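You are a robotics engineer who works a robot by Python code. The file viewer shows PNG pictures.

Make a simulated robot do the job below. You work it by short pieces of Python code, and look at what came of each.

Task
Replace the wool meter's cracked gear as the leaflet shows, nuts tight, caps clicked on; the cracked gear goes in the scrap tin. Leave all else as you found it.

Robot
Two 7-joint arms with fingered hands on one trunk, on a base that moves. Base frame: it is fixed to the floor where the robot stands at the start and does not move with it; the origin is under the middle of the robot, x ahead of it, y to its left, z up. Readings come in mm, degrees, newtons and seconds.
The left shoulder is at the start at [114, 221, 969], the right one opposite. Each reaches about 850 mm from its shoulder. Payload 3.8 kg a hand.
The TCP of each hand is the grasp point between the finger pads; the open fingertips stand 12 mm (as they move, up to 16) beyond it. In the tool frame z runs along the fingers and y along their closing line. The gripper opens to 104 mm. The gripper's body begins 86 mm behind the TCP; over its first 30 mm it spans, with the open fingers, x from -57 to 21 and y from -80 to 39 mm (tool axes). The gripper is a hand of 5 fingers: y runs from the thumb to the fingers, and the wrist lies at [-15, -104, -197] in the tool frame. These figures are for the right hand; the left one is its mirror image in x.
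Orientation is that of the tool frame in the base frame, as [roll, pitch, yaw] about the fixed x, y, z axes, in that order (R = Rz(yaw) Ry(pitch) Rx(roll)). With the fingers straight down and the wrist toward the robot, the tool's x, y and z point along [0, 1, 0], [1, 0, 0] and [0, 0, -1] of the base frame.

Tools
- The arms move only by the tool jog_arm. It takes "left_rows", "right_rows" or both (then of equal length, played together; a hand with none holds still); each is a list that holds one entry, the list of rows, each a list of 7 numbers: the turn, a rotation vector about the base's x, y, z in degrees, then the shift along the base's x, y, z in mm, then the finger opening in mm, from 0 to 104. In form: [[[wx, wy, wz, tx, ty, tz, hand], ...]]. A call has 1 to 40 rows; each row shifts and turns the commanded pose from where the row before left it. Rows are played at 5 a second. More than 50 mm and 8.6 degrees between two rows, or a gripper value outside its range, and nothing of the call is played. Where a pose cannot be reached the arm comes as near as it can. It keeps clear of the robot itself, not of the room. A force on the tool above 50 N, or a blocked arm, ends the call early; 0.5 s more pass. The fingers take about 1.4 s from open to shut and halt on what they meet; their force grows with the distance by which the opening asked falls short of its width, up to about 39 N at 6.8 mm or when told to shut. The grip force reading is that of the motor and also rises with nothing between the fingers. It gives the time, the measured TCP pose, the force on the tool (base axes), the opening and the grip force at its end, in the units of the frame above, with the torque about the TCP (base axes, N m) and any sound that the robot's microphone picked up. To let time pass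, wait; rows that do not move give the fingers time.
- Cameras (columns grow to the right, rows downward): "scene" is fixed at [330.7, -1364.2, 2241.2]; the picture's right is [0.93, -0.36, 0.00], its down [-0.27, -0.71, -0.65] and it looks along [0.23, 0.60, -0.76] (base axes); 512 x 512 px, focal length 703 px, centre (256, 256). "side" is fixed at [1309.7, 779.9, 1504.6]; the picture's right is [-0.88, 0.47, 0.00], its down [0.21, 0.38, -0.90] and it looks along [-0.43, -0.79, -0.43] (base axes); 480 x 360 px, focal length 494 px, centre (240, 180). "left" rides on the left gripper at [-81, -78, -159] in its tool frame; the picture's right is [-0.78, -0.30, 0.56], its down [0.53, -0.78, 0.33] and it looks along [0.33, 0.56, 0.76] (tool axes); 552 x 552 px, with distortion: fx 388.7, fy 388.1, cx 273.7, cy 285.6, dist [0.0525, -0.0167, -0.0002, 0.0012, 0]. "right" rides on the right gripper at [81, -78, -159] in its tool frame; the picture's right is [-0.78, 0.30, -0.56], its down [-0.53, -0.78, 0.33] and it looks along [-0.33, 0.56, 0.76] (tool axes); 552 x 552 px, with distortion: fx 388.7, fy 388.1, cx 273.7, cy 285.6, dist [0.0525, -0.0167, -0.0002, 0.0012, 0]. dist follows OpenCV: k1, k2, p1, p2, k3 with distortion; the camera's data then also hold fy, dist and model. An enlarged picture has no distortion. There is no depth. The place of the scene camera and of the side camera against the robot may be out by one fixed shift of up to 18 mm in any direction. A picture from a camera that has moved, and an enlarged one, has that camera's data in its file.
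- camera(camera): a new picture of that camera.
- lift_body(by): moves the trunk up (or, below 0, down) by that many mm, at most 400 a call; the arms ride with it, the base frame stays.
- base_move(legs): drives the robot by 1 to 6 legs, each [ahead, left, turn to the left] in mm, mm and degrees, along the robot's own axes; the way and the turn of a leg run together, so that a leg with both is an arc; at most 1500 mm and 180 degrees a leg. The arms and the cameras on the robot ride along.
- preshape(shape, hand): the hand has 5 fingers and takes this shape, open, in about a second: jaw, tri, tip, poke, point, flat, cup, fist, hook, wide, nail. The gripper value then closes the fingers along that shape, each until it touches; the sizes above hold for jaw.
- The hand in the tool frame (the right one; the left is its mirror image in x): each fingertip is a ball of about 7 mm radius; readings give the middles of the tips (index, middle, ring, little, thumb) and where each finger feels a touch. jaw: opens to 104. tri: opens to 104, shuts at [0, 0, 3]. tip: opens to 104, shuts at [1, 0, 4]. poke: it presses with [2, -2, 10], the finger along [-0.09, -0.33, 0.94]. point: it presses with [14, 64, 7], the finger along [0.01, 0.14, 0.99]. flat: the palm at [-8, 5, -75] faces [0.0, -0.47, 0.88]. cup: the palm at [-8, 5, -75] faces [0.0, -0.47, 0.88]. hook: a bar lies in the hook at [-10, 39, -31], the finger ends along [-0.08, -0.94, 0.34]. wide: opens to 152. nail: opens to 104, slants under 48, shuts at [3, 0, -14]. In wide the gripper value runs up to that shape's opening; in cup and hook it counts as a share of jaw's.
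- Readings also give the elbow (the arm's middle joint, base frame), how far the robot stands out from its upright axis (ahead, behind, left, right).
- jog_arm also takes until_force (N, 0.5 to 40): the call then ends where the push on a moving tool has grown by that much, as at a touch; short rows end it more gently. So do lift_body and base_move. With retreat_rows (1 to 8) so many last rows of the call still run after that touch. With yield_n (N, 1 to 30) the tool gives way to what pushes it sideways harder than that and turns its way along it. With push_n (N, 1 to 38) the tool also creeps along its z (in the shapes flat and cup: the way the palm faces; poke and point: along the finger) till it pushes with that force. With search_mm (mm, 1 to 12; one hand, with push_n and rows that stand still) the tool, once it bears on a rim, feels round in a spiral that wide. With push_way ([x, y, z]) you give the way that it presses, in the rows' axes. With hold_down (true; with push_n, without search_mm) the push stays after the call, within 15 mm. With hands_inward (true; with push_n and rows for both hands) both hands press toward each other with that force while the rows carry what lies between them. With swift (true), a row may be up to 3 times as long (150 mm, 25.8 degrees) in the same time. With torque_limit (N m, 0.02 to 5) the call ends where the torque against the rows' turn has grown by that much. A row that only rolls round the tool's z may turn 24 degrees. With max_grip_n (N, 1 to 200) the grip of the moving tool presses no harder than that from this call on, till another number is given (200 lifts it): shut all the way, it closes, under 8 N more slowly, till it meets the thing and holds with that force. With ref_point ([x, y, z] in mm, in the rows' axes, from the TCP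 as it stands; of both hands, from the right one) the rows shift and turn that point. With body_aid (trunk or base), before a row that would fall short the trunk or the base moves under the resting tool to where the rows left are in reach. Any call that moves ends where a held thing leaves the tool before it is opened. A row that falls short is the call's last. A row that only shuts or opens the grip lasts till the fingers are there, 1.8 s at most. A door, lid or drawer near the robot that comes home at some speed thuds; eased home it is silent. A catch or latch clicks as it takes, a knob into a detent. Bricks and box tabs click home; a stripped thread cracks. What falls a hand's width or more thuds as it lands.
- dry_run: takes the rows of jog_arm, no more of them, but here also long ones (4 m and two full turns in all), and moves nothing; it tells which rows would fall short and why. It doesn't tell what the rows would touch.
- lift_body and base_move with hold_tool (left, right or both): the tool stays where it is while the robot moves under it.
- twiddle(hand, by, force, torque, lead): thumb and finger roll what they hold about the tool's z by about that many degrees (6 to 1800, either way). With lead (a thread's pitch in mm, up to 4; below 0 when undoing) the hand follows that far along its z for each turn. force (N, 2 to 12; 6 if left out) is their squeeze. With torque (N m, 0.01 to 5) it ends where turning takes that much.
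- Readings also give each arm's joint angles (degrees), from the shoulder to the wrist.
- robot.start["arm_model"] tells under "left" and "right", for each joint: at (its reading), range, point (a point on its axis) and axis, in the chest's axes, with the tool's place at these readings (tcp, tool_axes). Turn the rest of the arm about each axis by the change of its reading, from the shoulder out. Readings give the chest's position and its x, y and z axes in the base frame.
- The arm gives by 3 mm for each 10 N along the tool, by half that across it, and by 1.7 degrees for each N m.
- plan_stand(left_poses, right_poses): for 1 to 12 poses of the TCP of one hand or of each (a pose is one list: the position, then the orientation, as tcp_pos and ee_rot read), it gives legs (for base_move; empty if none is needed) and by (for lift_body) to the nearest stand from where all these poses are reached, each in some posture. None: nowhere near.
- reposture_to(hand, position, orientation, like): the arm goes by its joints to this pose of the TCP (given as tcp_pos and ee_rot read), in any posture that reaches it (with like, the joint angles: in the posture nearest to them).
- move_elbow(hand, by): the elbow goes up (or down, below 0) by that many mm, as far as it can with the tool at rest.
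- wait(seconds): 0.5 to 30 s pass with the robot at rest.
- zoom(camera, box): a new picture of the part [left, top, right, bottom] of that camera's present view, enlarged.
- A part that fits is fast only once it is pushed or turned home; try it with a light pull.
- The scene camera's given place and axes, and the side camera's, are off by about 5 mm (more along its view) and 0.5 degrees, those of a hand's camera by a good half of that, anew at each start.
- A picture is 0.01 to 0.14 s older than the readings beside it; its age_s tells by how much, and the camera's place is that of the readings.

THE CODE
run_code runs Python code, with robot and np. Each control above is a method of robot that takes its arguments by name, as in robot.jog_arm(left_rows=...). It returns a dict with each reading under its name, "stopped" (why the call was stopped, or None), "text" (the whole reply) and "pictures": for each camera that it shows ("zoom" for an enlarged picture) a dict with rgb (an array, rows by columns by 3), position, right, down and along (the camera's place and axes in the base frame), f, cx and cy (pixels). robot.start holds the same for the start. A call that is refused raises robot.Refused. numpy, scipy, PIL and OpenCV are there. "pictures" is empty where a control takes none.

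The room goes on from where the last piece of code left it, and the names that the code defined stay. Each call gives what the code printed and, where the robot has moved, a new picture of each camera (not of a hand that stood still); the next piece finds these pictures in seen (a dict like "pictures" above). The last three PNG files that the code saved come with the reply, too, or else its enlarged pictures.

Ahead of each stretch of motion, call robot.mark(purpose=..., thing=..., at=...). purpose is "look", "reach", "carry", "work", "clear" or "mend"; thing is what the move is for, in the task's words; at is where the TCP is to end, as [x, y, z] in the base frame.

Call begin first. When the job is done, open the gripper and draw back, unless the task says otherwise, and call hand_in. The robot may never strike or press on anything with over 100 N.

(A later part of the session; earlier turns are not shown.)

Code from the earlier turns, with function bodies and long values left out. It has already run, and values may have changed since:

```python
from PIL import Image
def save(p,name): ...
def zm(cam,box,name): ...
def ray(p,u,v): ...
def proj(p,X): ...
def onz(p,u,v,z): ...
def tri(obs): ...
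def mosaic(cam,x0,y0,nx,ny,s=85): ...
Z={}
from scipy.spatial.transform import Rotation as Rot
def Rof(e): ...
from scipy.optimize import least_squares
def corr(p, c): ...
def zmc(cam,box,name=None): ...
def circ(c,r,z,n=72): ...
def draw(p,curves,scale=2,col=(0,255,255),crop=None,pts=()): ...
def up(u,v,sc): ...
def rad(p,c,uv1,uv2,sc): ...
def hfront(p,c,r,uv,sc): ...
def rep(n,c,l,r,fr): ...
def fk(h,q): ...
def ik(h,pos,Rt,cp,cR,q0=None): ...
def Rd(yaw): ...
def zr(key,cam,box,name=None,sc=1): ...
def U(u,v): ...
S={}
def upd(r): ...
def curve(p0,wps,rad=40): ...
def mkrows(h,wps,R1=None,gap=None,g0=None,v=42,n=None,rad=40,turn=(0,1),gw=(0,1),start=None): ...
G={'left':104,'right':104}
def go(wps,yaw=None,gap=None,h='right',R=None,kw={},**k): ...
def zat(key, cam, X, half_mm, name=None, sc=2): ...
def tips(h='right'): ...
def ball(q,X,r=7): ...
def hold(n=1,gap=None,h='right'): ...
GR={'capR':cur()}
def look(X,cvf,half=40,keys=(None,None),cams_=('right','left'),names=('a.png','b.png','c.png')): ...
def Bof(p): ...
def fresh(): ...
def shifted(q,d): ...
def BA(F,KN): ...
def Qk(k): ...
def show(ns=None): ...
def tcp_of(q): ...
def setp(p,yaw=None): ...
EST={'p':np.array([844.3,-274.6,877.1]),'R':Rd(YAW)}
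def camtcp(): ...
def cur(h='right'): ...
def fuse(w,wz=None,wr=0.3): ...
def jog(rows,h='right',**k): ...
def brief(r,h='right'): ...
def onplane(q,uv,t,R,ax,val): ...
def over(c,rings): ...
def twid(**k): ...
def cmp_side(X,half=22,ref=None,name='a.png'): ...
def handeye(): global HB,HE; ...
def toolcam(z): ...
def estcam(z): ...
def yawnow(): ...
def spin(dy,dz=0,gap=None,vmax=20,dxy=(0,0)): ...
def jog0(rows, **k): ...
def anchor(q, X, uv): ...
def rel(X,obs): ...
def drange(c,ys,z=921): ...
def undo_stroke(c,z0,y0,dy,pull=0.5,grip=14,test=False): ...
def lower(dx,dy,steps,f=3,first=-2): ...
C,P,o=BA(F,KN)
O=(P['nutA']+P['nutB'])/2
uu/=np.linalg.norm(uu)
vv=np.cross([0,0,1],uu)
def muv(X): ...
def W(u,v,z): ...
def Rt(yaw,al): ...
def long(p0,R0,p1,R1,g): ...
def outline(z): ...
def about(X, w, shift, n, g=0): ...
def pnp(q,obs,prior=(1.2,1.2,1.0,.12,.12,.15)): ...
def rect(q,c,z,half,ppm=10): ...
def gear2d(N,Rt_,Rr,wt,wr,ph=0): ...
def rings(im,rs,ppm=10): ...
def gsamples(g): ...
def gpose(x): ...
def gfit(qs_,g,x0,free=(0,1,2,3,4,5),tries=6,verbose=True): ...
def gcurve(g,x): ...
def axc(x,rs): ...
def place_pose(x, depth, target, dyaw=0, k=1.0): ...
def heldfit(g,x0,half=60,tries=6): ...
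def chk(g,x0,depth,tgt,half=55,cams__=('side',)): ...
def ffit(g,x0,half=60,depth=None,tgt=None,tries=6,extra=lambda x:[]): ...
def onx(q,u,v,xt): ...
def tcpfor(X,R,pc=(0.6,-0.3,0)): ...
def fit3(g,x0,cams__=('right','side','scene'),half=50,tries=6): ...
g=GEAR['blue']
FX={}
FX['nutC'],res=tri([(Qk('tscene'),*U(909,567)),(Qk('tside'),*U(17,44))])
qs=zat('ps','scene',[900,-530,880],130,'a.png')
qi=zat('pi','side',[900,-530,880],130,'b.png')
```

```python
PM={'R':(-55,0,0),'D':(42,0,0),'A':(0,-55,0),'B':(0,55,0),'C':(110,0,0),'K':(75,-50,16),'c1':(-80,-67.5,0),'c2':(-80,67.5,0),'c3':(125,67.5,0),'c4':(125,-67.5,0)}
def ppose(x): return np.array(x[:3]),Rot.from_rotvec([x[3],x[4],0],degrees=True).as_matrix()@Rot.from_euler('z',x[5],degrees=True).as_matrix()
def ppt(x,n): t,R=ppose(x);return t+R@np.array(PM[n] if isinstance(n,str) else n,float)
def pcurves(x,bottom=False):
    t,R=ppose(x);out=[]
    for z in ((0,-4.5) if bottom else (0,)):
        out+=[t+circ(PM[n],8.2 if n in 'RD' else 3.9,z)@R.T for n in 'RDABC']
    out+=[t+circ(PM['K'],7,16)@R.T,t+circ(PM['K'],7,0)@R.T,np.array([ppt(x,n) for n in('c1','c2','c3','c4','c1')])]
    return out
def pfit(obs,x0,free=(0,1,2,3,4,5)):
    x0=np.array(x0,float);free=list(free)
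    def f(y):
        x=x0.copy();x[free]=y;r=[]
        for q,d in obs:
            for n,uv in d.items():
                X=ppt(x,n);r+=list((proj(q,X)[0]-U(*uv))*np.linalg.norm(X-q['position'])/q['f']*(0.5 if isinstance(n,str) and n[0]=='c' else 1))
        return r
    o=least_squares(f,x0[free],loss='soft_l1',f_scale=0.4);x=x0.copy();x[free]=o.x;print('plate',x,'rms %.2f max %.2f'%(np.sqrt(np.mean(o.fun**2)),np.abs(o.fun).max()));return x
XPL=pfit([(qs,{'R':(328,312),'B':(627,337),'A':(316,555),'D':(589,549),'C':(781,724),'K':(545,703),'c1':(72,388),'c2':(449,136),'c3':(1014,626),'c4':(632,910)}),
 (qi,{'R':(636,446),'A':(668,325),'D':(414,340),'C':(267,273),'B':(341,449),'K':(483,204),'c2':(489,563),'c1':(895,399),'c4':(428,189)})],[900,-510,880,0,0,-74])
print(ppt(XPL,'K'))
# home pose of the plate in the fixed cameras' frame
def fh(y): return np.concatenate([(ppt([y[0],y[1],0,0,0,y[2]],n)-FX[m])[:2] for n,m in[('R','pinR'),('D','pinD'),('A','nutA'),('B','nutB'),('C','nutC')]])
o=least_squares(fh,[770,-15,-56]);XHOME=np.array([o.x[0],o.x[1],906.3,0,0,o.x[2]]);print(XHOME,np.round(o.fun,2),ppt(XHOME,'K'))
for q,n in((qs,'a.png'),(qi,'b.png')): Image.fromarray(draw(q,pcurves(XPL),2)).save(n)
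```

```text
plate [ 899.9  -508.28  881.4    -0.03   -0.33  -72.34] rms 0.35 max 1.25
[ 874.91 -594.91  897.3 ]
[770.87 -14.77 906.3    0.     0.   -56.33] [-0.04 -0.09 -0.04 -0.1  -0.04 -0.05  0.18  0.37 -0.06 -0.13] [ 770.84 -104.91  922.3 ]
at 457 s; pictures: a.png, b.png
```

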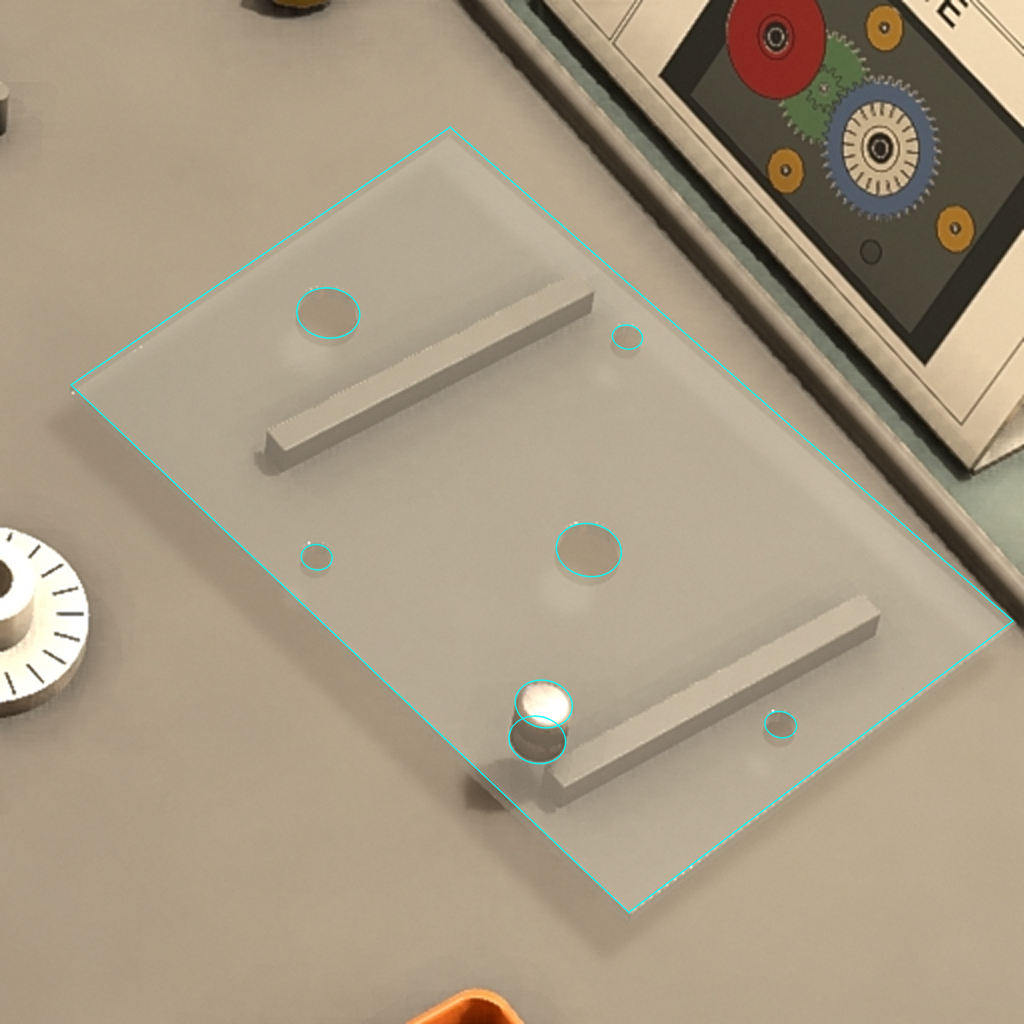

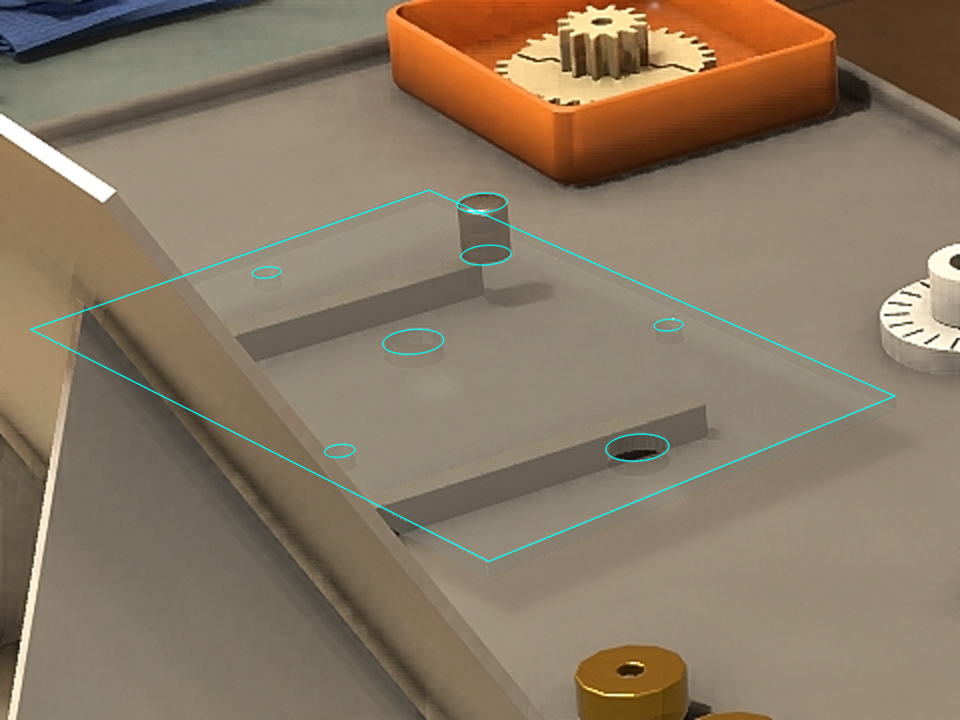

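```python
robot.mark(purpose='clear',thing='blue gear',at=[793,-52,970])
jog(hold(1,24))
K=ppt(XPL,'K');RP=Rt(154.4,9)
dk=Rot.from_euler('z',-16,degrees=True).apply(GR['plate'][0]-np.array([771.0,-105.25,906.0]));print(dk)
TP=np.array([K[0]-0.6,K[1]-0.2,880.6])+dk;print(TP)
p,_=cur();T=TP+[0,0,17]
robot.mark(purpose='reach',thing='clear plate',at=TP.tolist())
r=go([[p[0],p[1],985],[T[0],T[1],965],T],R=RP,gap=27,rad=28,turn=(0.12,0.85),gw=(0.2,0.7))
q=zat('tright','right',K,35);qr=estcam(Z['tright']);Image.fromarray(draw(qr,[circ(K,7,K[2]-0.6),circ(K,7,K[2]-16.6),ball(qr,tips()[0],7.5),ball(qr,tips()[4],7.5)],2)).save('a.png')
for cam,nm in(('scene','b.png'),('side','c.png')):
    q=zat('t'+cam,cam,K,45);Image.fromarray(draw(q,[circ(K,7,K[2]),ball(q,tips()[0],7.5),ball(q,tips()[4],7.5)],2)).save(nm)
```

```text
t 458.2 | pos [792.5, -53.1, 920.9] rot [178.9, 1.1, 97.1] F [-1.2, -0.5, -0.5] T [0.01, 0.04, 0.02] gap 23.7 grip 0.0 tips [[-0.2, 18.9, 3.8], [-0.1, -20.7, 3.2]]
    right_mean force: [0.22, 0.81, 1.0]
   est [793.41 -52.28 920.52] meas [793.09 -52.21 920.23] rot [178.93   0.98  96.93]
[ 0.91 -0.1  14.3 ]
[ 875.22 -595.21  894.9 ]
t 462.5 | pos [873.9, -594.9, 912.1] rot [170.8, 0.1, 154.4] F [-0.2, -0.2, -0.3] T [-0.01, -0.01, 0.01] gap 25.5 grip 0.1 tips [[0.0, 20.1, 4.0], [0.2, -21.0, 2.3]]
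   est [ 874.76 -595.33  911.76] meas [ 873.37 -595.67  911.32] rot [170.94   0.03 154.4 ]
at 463 s; pictures: scene, right, side, a.png, b.png, c.png
```

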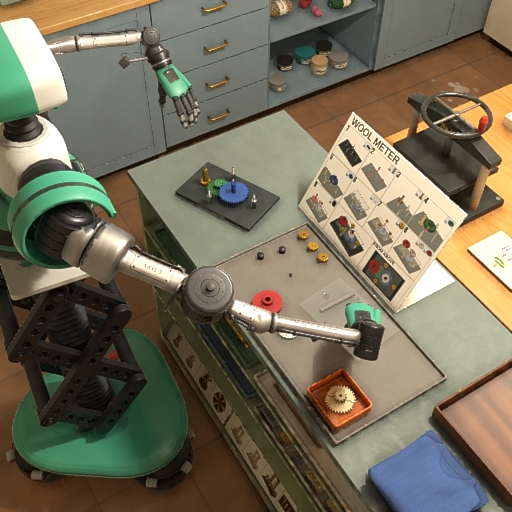

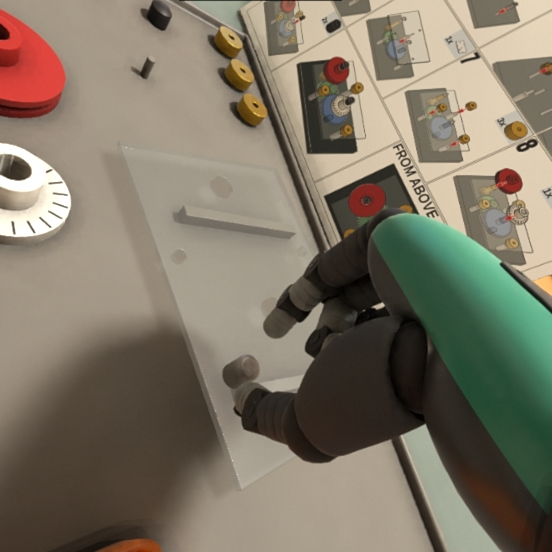

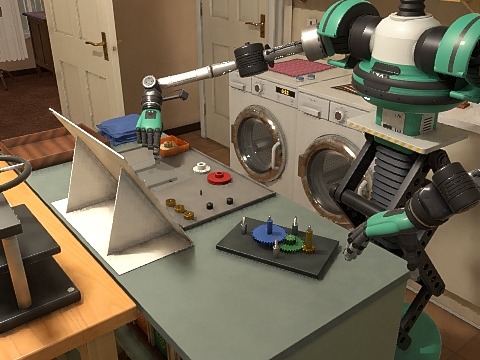

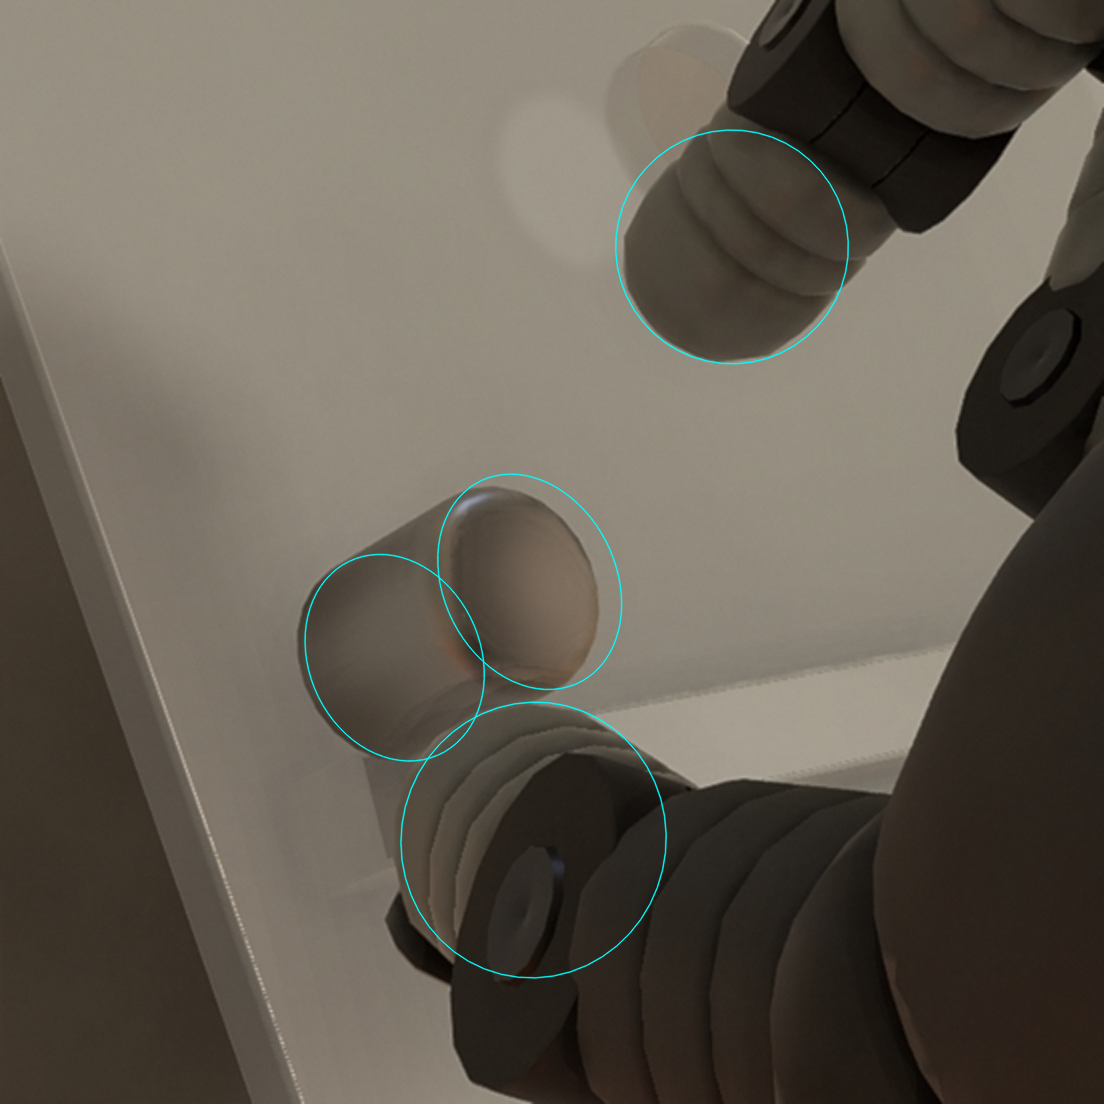

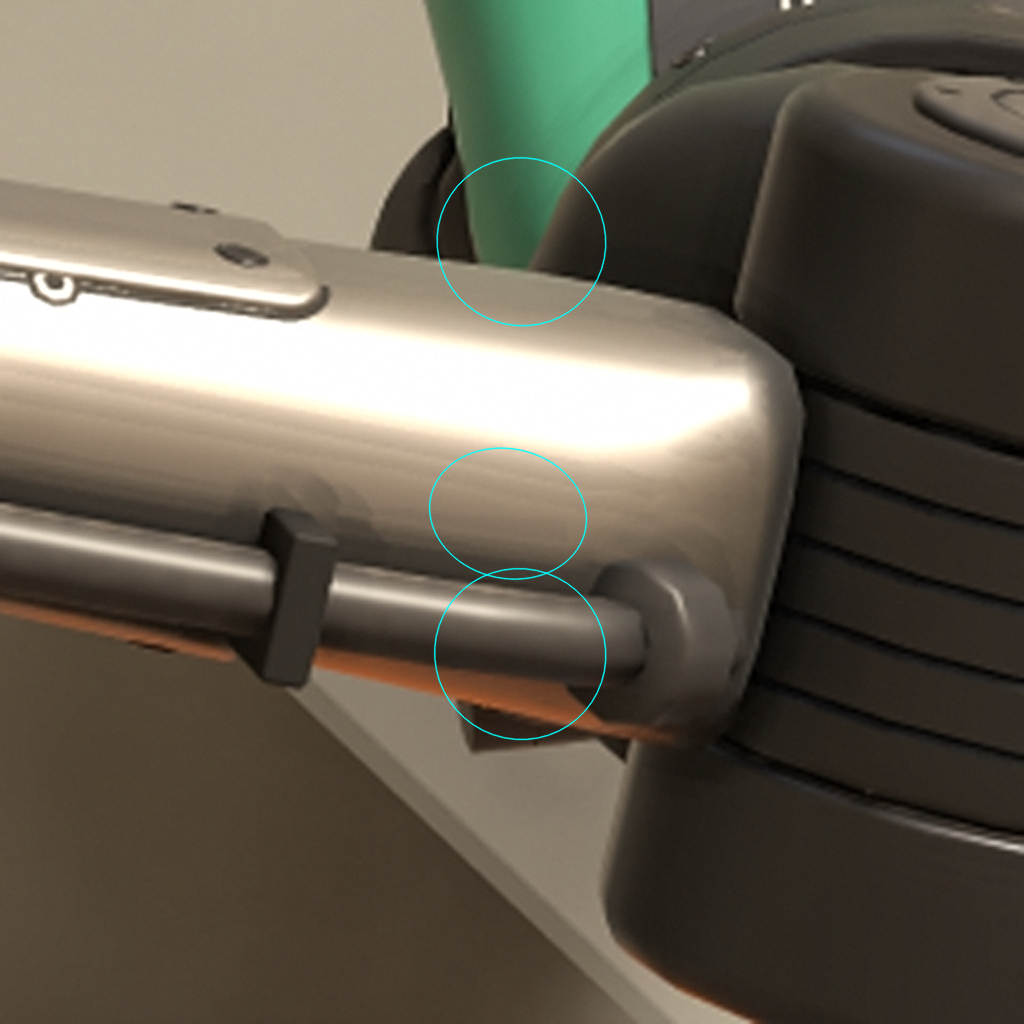

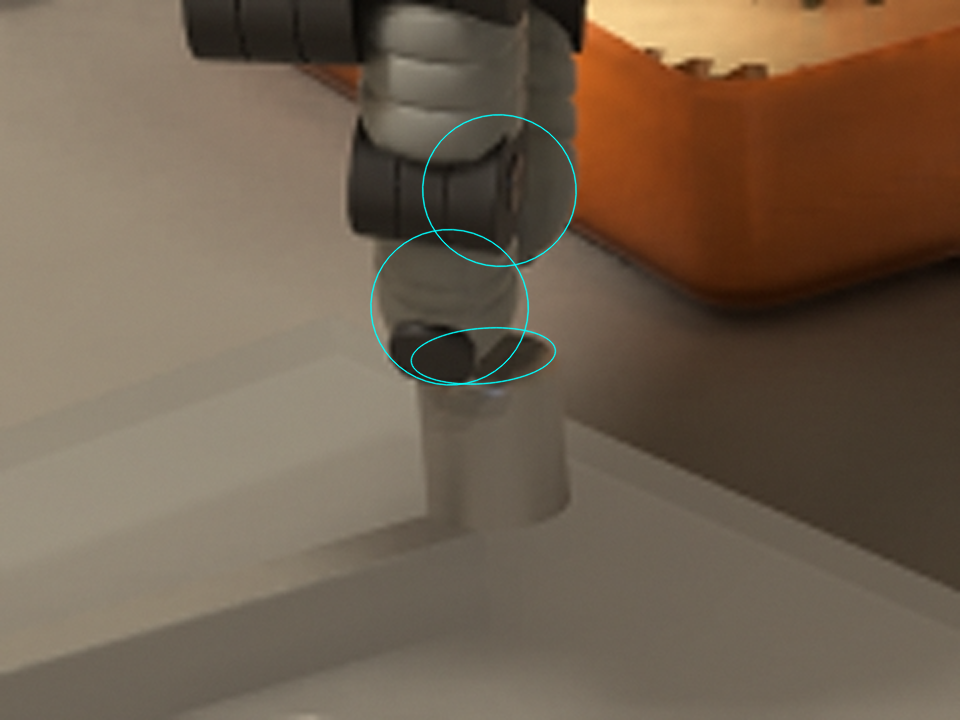

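```python
t,R=cur()
r=go([[t[0]+0.3,t[1]+0.1,894.9]],gap=24,v=8,kw=dict(until_force=4))
if not r['stopped']:
    r=jog(hold(1,0),max_grip_n=24)
q=zat('tright','right',ppt(XPL,(45,-30,0)),110);qr=estcam(Z['tright']);Image.fromarray(draw(qr,pcurves(XPL-[0.4,0,0.6,0,0,0]),2)).save('a.png')
q=zat('tside','side',ppt(XPL,(30,-20,0)),110);Image.fromarray(draw(q,pcurves(XPL),2)).save('b.png')
```

```text
t 463.7 | pos [874.6, -594.6, 902.5] rot [170.8, 0.2, 154.4] F [-0.7, -0.1, 0.4] T [0.0, -0.02, 0.01] gap 24.0 grip 0.1 tips [[-0.3, 19.0, 4.3], [0.2, -20.7, 2.8]]
    right hand out of reach, approached as far as the arm can: row 3 (row 3: the arm is stretched; short by 5.0 mm and 0.0 degrees)
   est [ 874.89 -595.21  896.75] meas [ 874.4  -595.14  902.31] rot [170.9    0.08 154.4 ]
t 465.2 | pos [874.8, -595.7, 904.2] rot [170.9, 0.4, 154.2] F [0.3, -0.7, 4.6] T [0.0, 0.01, -0.01] gap 5.9 grip 23.5 tips [[2.3, 6.6, 2.9], [1.2, -5.2, 1.5]]
    right_mean force: [0.0, -0.16, 1.8]
    right_touch: [[0.3, 4.9, 7.6], -, -, -, [0.0, -5.5, 6.6]]
   est [ 874.74 -595.41  898.68] meas [ 874.27 -596.02  904.46] rot [170.9    0.18 154.34]
at 465 s; pictures: scene, right, side, a.png, b.png
```

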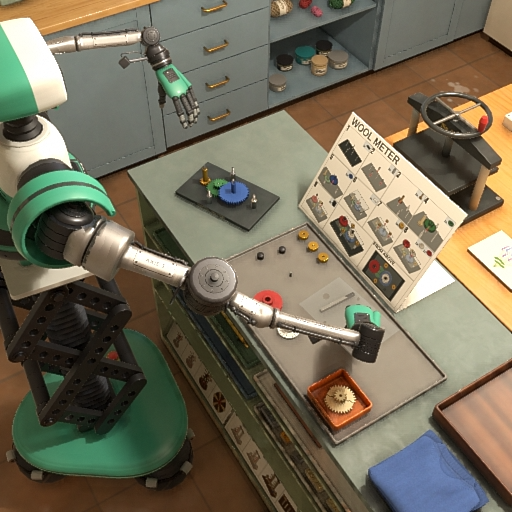

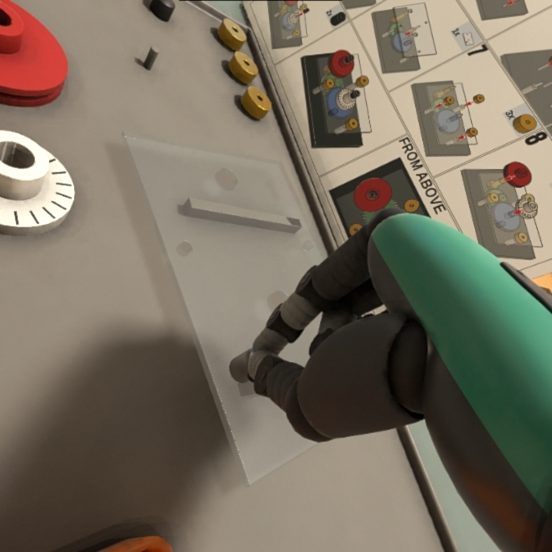

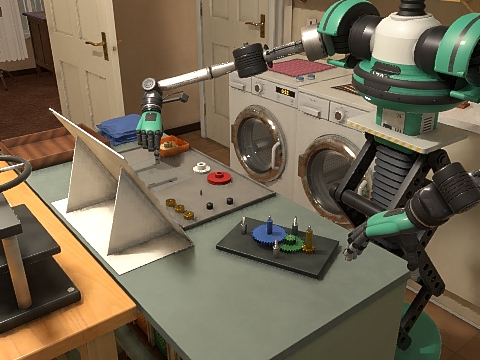

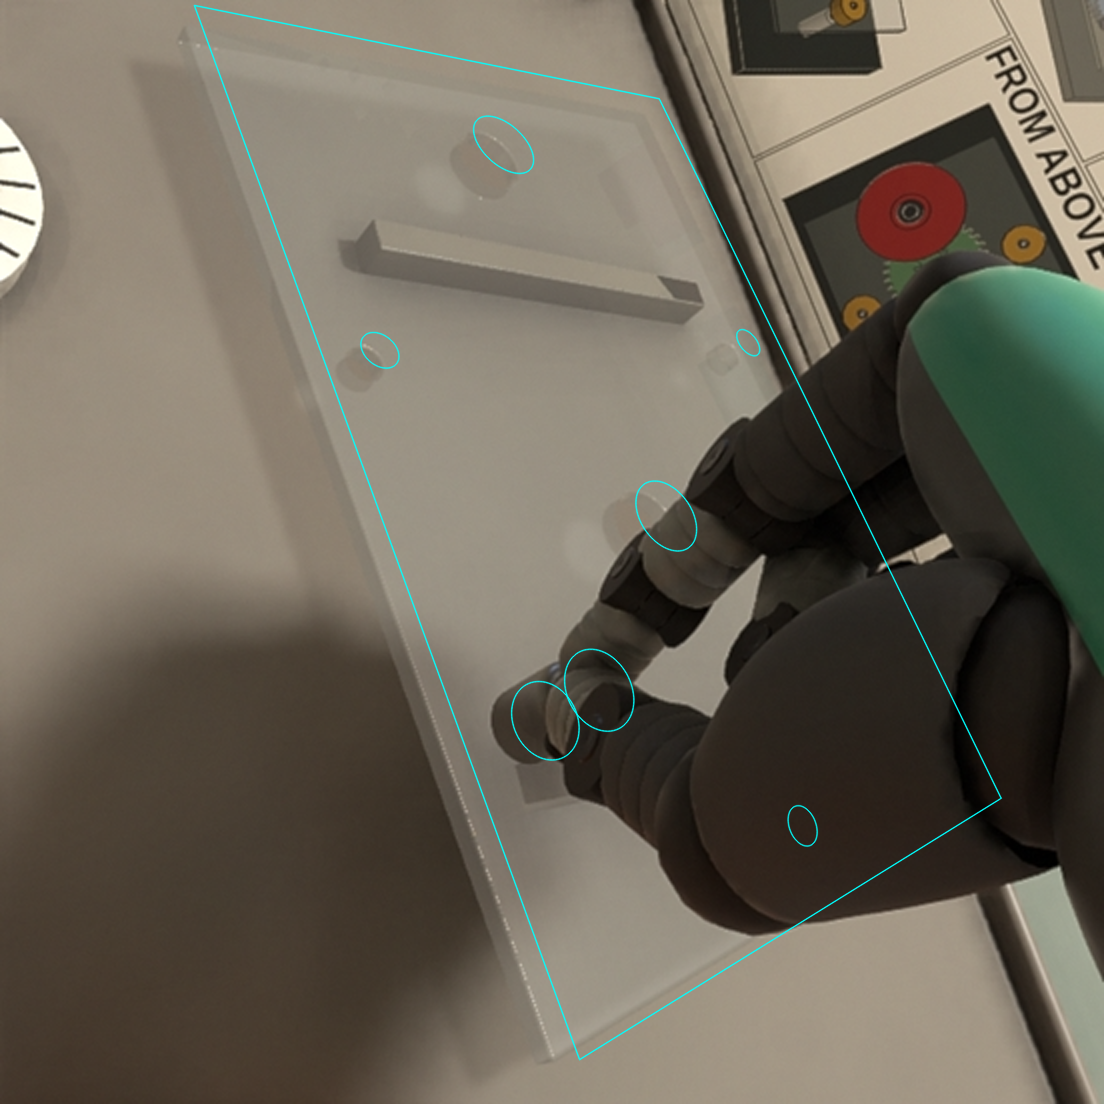

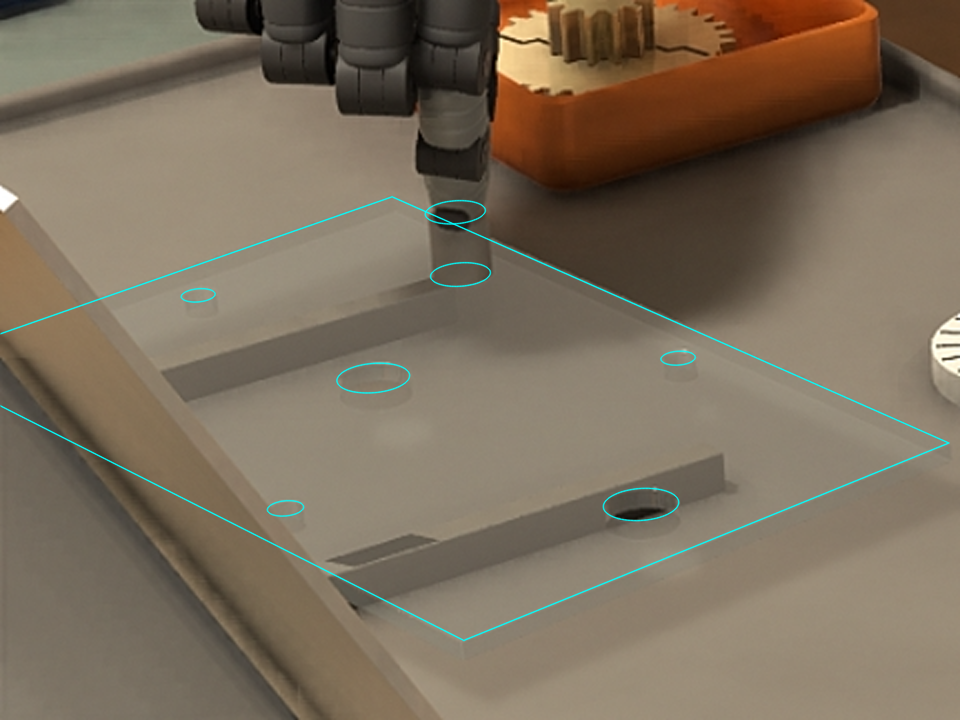

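```python
robot.mark(purpose='mend',thing='clear plate',at=[875,-595,895])
r=robot.jog_arm(right_rows=[hold(1,24)]);G['right']=24;brief(r);print(r['text'][:300])
print(S.get('right_joint angles'),{k:r[k] for k in r if 'chest' in k})
r=robot.lift_body(by=-30,hold_tool='both');brief(r);print(r['text'][:1200])
fuse(1,1,1)
t,R=cur();d=robot.dry_run(right_rows=[[[0,0,0,0,0,894.9-t[2],24],[0,0,0,0,0,-6,24]]]);print(d['text'][:500])
```

```text
t 466.8 | pos [874.7, -595.6, 903.9] rot [171.0, 0.1, 154.3] F [-0.3, 0.1, 0.0] T [0.01, 0.02, -0.03] gap 23.8 grip 0.1 tips [[-0.5, 19.3, 4.7], [0.0, -20.7, 3.1]]
    right_mean force: [0.02, -0.16, 0.65]
t: 466.8
left_tcp_pos: [719.0, 239.8, 965.2]
left_ee_rot: [-179.9, 0.1, 20.2]
left_ft_force: [0.1, -0.6, -1.3]
left_mean force: [-0.06, 0.04, 0.02]
left_torque: [0.03, -0.01, 0.01]
left_finger_gap: 103.6
left_grasp_force: 0.0
left_shape: jaw
left_fingertips: [[-5.8, 58.0, 3.6], [10.9, 59.0, 4.0], [2
[66.0, 43.8, -59.9, 13.9, 121.3, -81.0, -102.9] {'chest position': [283.3, -165.9, 1267.7], 'chest axes': [[0.9959, 0.0818, -0.0387], [-0.0819, 0.9966, -0.0001], [0.0386, 0.0033, 0.9993]]}
t 468.1 | pos [874.9, -595.7, 904.4] rot [171.0, 0.2, 154.2] F [0.5, 0.3, 0.0] T [-0.01, -0.03, 0.01] gap 23.7 grip 0.0 tips [[-0.3, 19.9, 3.8], [0.0, -19.8, 3.2]]
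t: 468.1
left_tcp_pos: [719.5, 240.0, 964.9]
left_ee_rot: [-179.8, 0.0, 20.1]
left_ft_force: [-0.9, 0.5, 0.4]
left_torque: [0.01, 0.01, 0.03]
left_finger_gap: 103.6
left_grasp_force: 0.1
left_shape: jaw
left_fingertips: [[-5.8, 58.0, 3.6], [10.9, 59.0, 4.0], [28.3, 60.3, -0.1], [42.8, 56.6, -19.6], [-0.4, -58.7, 2.3]]
left_joint angles: [47.0, 74.5, -46.0, 87.9, 113.4, -74.2, -71.0]
left_elbow: [369.2, 339.6, 1179.3]
right_tcp_pos: [874.9, -595.7, 904.4]
right_ee_rot: [171.0, 0.2, 154.2]
right_ft_force: [0.5, 0.3, 0.0]
right_torque: [-0.01, -0.03, 0.01]
right_finger_gap: 23.7
right_grasp_force: 0.0
right_shape: tip
right_fingertips: [[-0.3, 19.9, 3.8], [-9.2, -2.7, -47.2], [-24.3, -7.3, -55.2], [-35.9, -8.2, -62.3], [0.0, -19.8, 3.2]]
right_joint angles: [63.0, 54.3, -58.5, 34.0, 122.3, -77.6, -93.4]
right_elbow: [537.4, -591.5, 1152.6]
trunk travel left (down, up): [-308.0, 149.0]
robot x, y, heading: [301.9, -164.4, 4.7]
stands out: [595.0, 366.0, 558.0, 662.0]
chest position: [288.6, -167.4, 1237.7]
chest axes: [[0.9949, 0.0817, -0.0586], [-0.0819, 0.9966, 0.0], [0.0584, 0.0048, 0.9983]]
   est [ 874.38 -596.01  904.65] meas [ 874.38 -596.01  904.65] rot [171.    0.2 154.2]
every row is in reach
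right fingertips at the last pose, as now bent (base frame): [[884.0, -577.0, 888.0], [879.0, -608.0, 935.0], [891.0, -620.0, 943.0], [900.0, -627.0, 949.0], [867.0, -613.0, 883.0]]
at 468 s; pictures: scene, right, side
```

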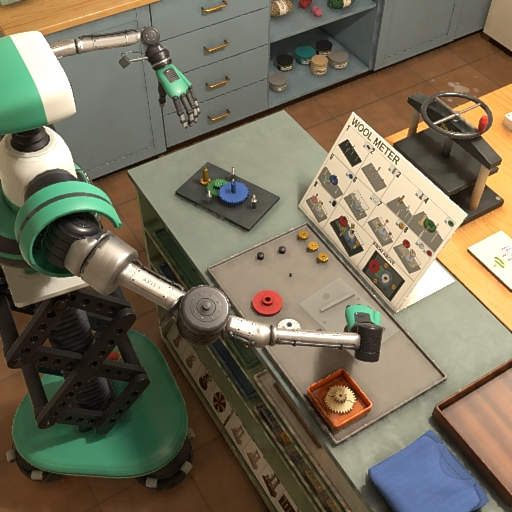

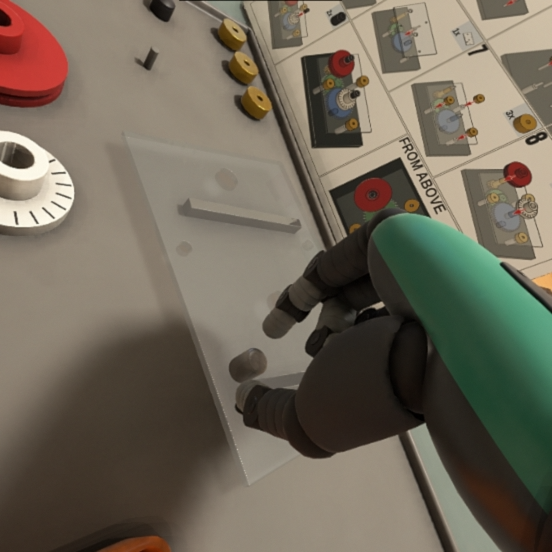

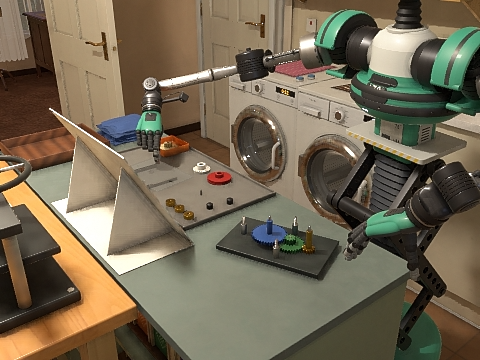

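```python
q=zat('tright','right',ppt(XPL,(45,-30,0)),110);qr=estcam(Z['tright']);Image.fromarray(draw(qr,pcurves(XPL-[0.4,0,0.6,0,0,0]),2)).save('b.png')
q=zat('tright2','right',K,35);qr2=estcam(Z['tright2']);Image.fromarray(draw(qr2,[circ(K,7,K[2]-0.6),circ(K,7,K[2]-16.6),ball(qr2,tips()[0],7.5),ball(qr2,tips()[4],7.5)],2)).save('a.png')
```

```text
at 468 s; pictures: b.png, a.png
```

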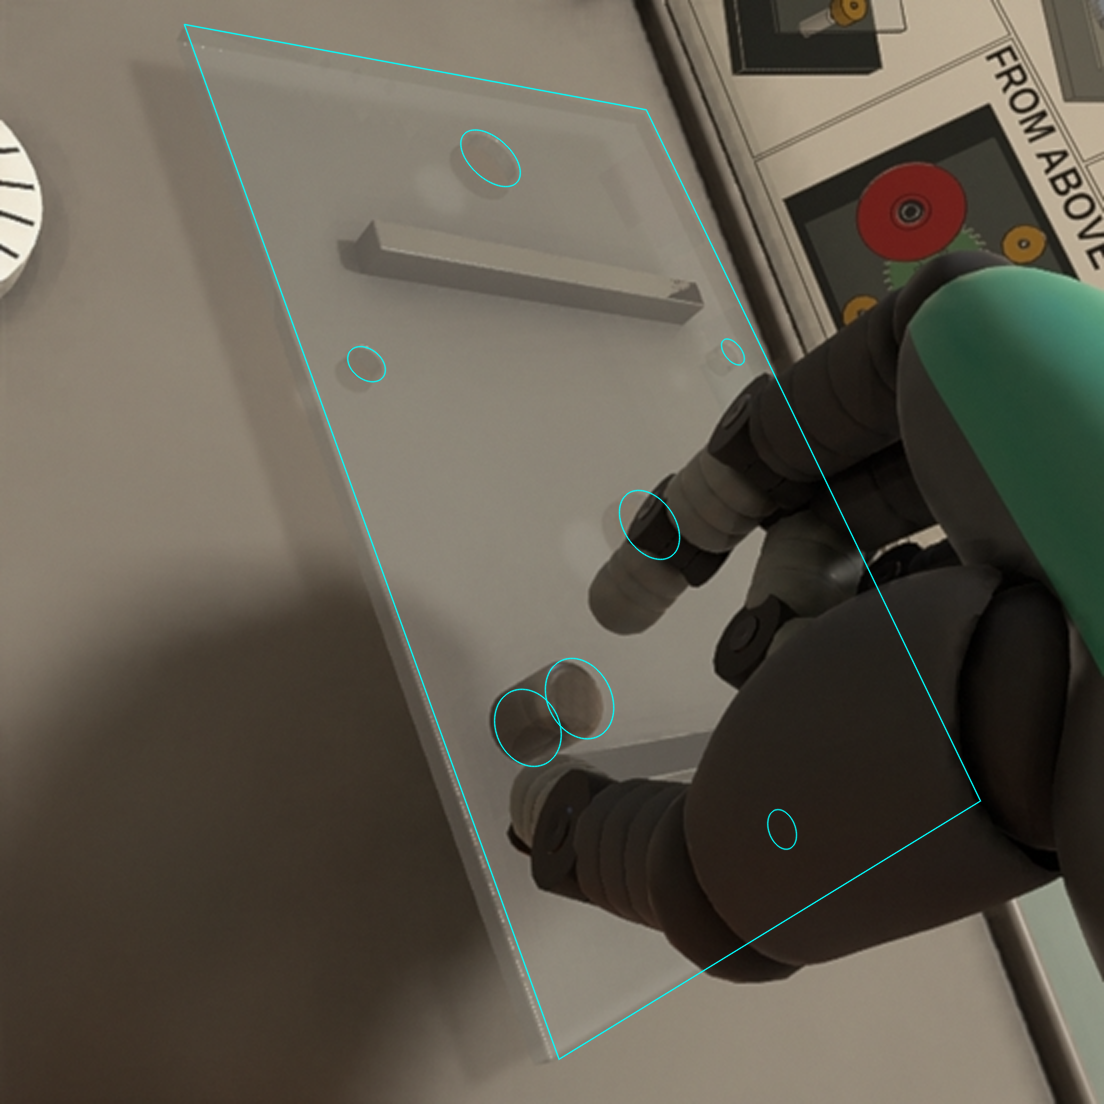

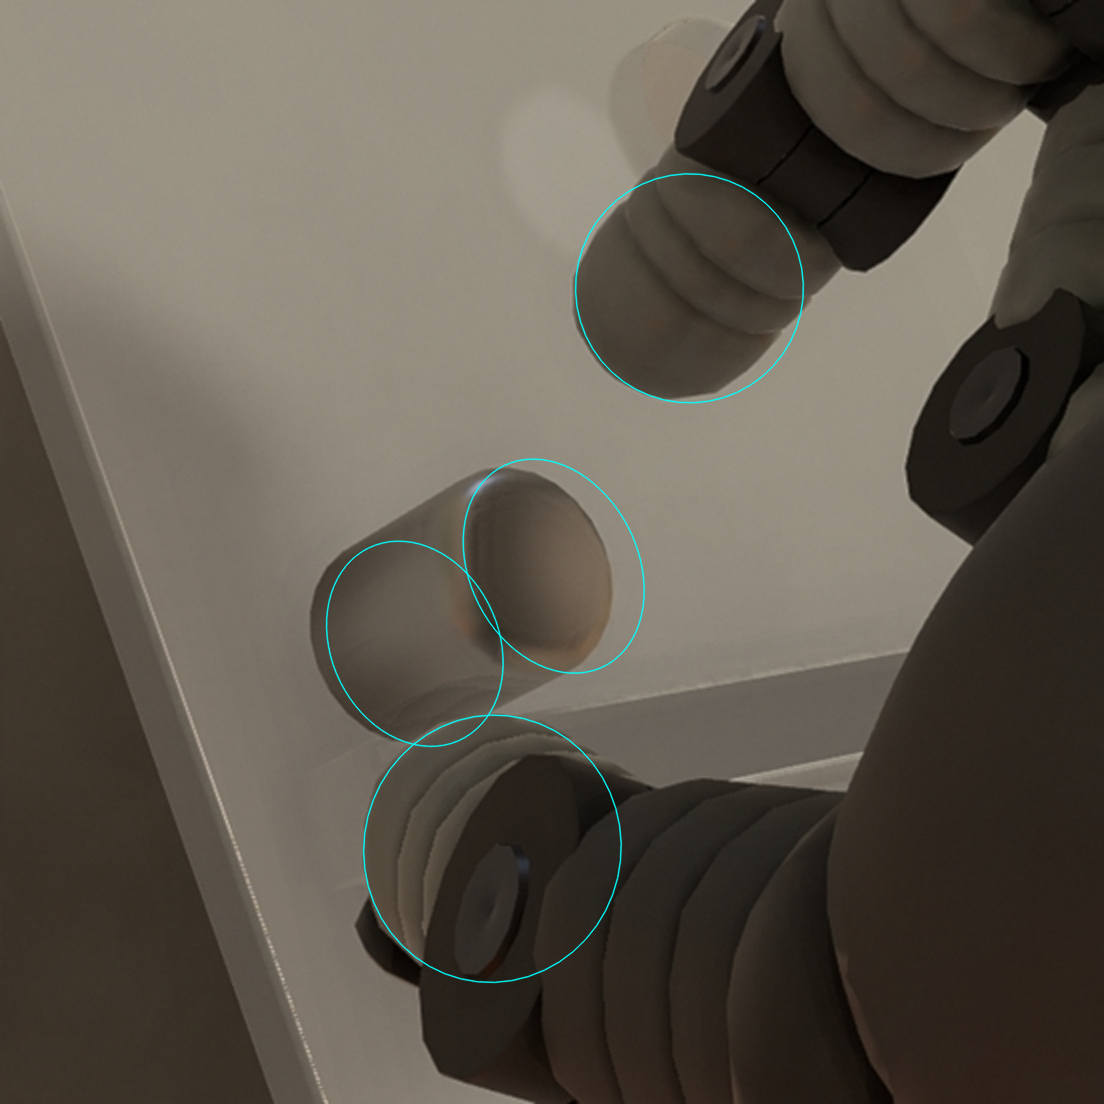

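```python
def ok(r): return not r['stopped'] and 'out of reach' not in r['text']
robot.mark(purpose='reach',thing='clear plate',at=[875,-595,894.5])
t,R=cur()
r=go([[t[0]+0.6,t[1]+1.0,894.5]],gap=24,v=6,kw=dict(until_force=4))
if ok(r):
    r=jog(hold(1,0),max_grip_n=24)
q=zat('tright','right',ppt(XPL,(45,-30,0)),110);qr=estcam(Z['tright']);Image.fromarray(draw(qr,pcurves(XPL-[0.4,0,0.6,0,0,0]),2)).save('a.png')
q=zat('tside','side',ppt(XPL,(30,-20,0)),110);Image.fromarray(draw(q,pcurves(XPL),2)).save('b.png')
```

```text
t 469.3 | pos [875.2, -594.3, 897.9] rot [171.1, 0.3, 154.3] F [0.7, 0.6, 0.8] T [-0.02, -0.02, 0.01] gap 24.2 grip 0.0 tips [[-0.3, 19.9, 3.8], [0.0, -19.8, 3.2]]
    right_touch: [-, -, -, -, [3.7, -22.8, 11.4]]
    stopped in row 2 (right hand): the force on the tool changed by as much as was asked; the commanded pose now lies on the row's line, as far along as the tool got
   est [ 875.22 -594.01  896.92] meas [ 875.22 -594.01  896.92] rot [171.03   0.23 154.23]
at 469 s; pictures: scene, right, side, a.png, b.png
```

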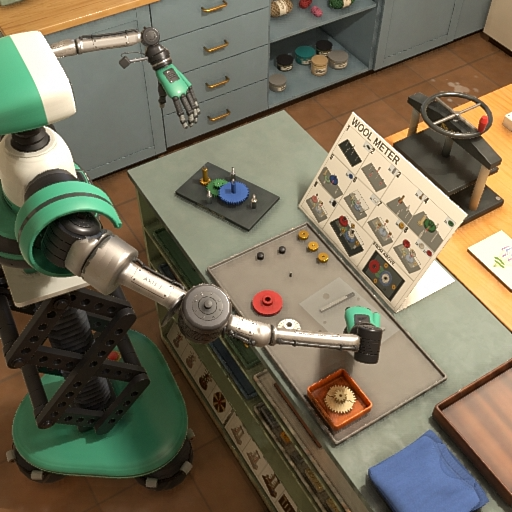

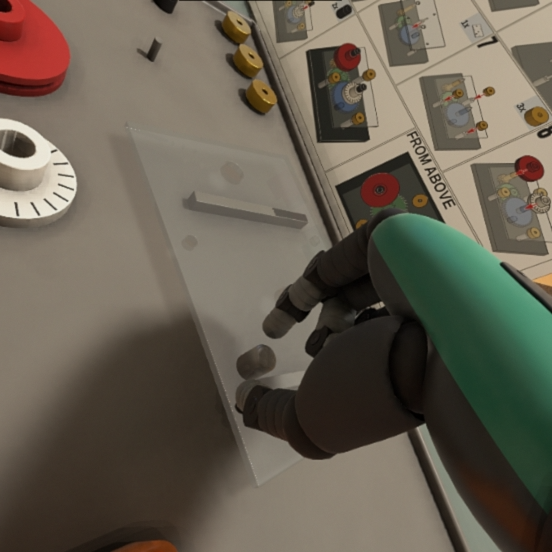

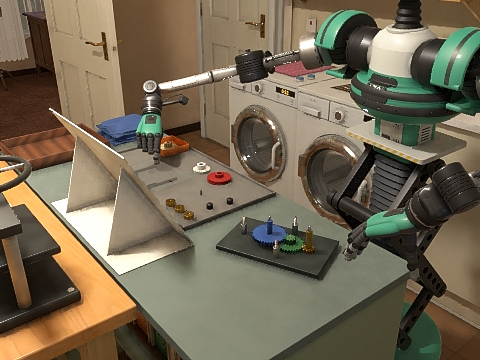

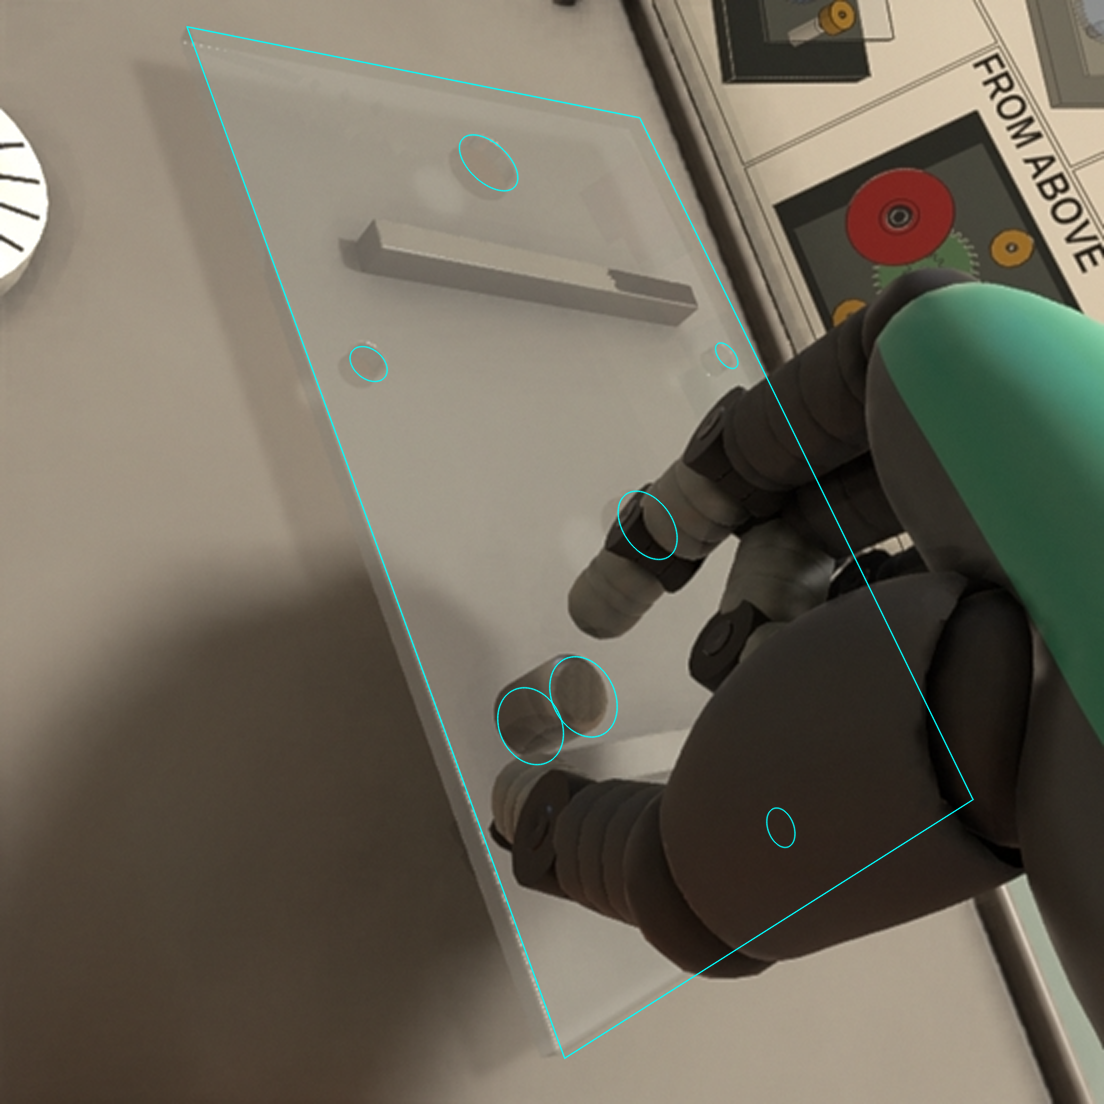

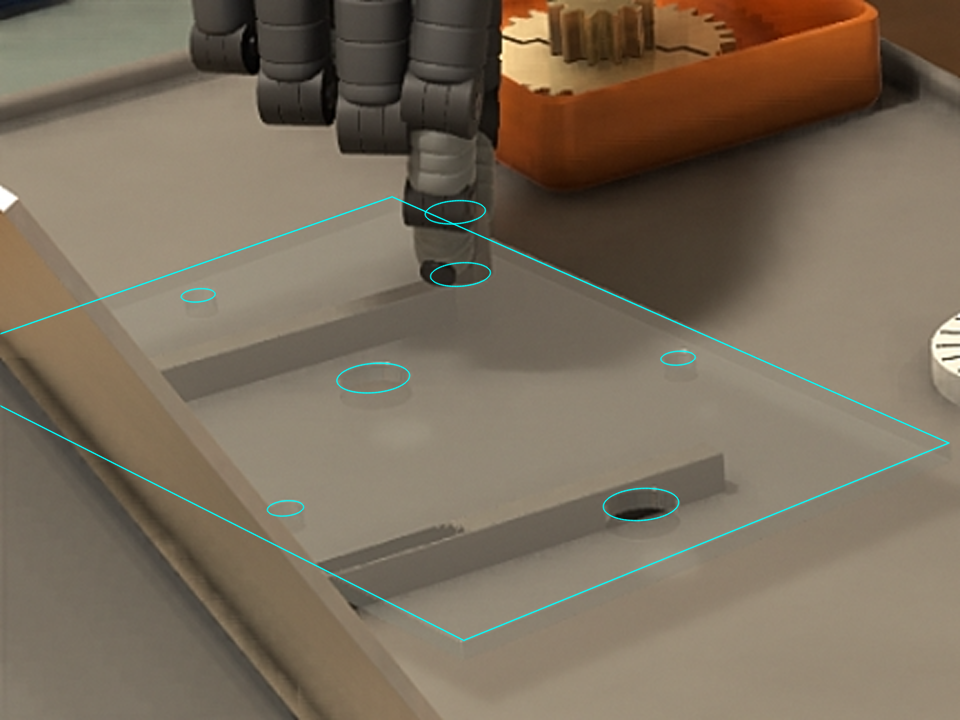

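```python
r=jog([[0,0,0,0,0,0,14],[0,0,0,0,0,-0.9,6],[0,0,0,0,0,0,0]],max_grip_n=24)
def pshow(x,half=110,c=(45,-30,0),dz=0):
    q=zat('tright','right',ppt(x,c),half);qr=estcam(Z['tright']);Image.fromarray(draw(qr,pcurves(x),2)).save('a.png')
    qi=zat('tside','side',ppt(x,(25,-10,0)),half+15);Image.fromarray(draw(qi,pcurves(x),2)).save('b.png')
    qs=zat('tscene','scene',ppt(x,(22,0,0)),half+15);Image.fromarray(draw(qs,pcurves(x),2)).save('c.png');return qr,qi,qs
qr,qi,qs=pshow(XPL)
```

```text
t 471.0 | pos [876.1, -595.2, 895.7] rot [171.0, 0.1, 154.3] F [-1.3, 0.0, -0.3] T [-0.03, 0.04, -0.03] gap 11.7 grip 24.1 tips [[1.1, 12.5, 3.2], [1.1, -10.6, 1.7]]
    right_touch: [[1.4, 7.7, 2.5], -, -, -, [0.0, -6.1, 3.3]]
   est [ 875.31 -594.28  895.93] meas [ 875.58 -595.11  895.67] rot [171.02   0.19 154.25]
at 471 s; pictures: scene, right, side, a.png, b.png, c.png
```

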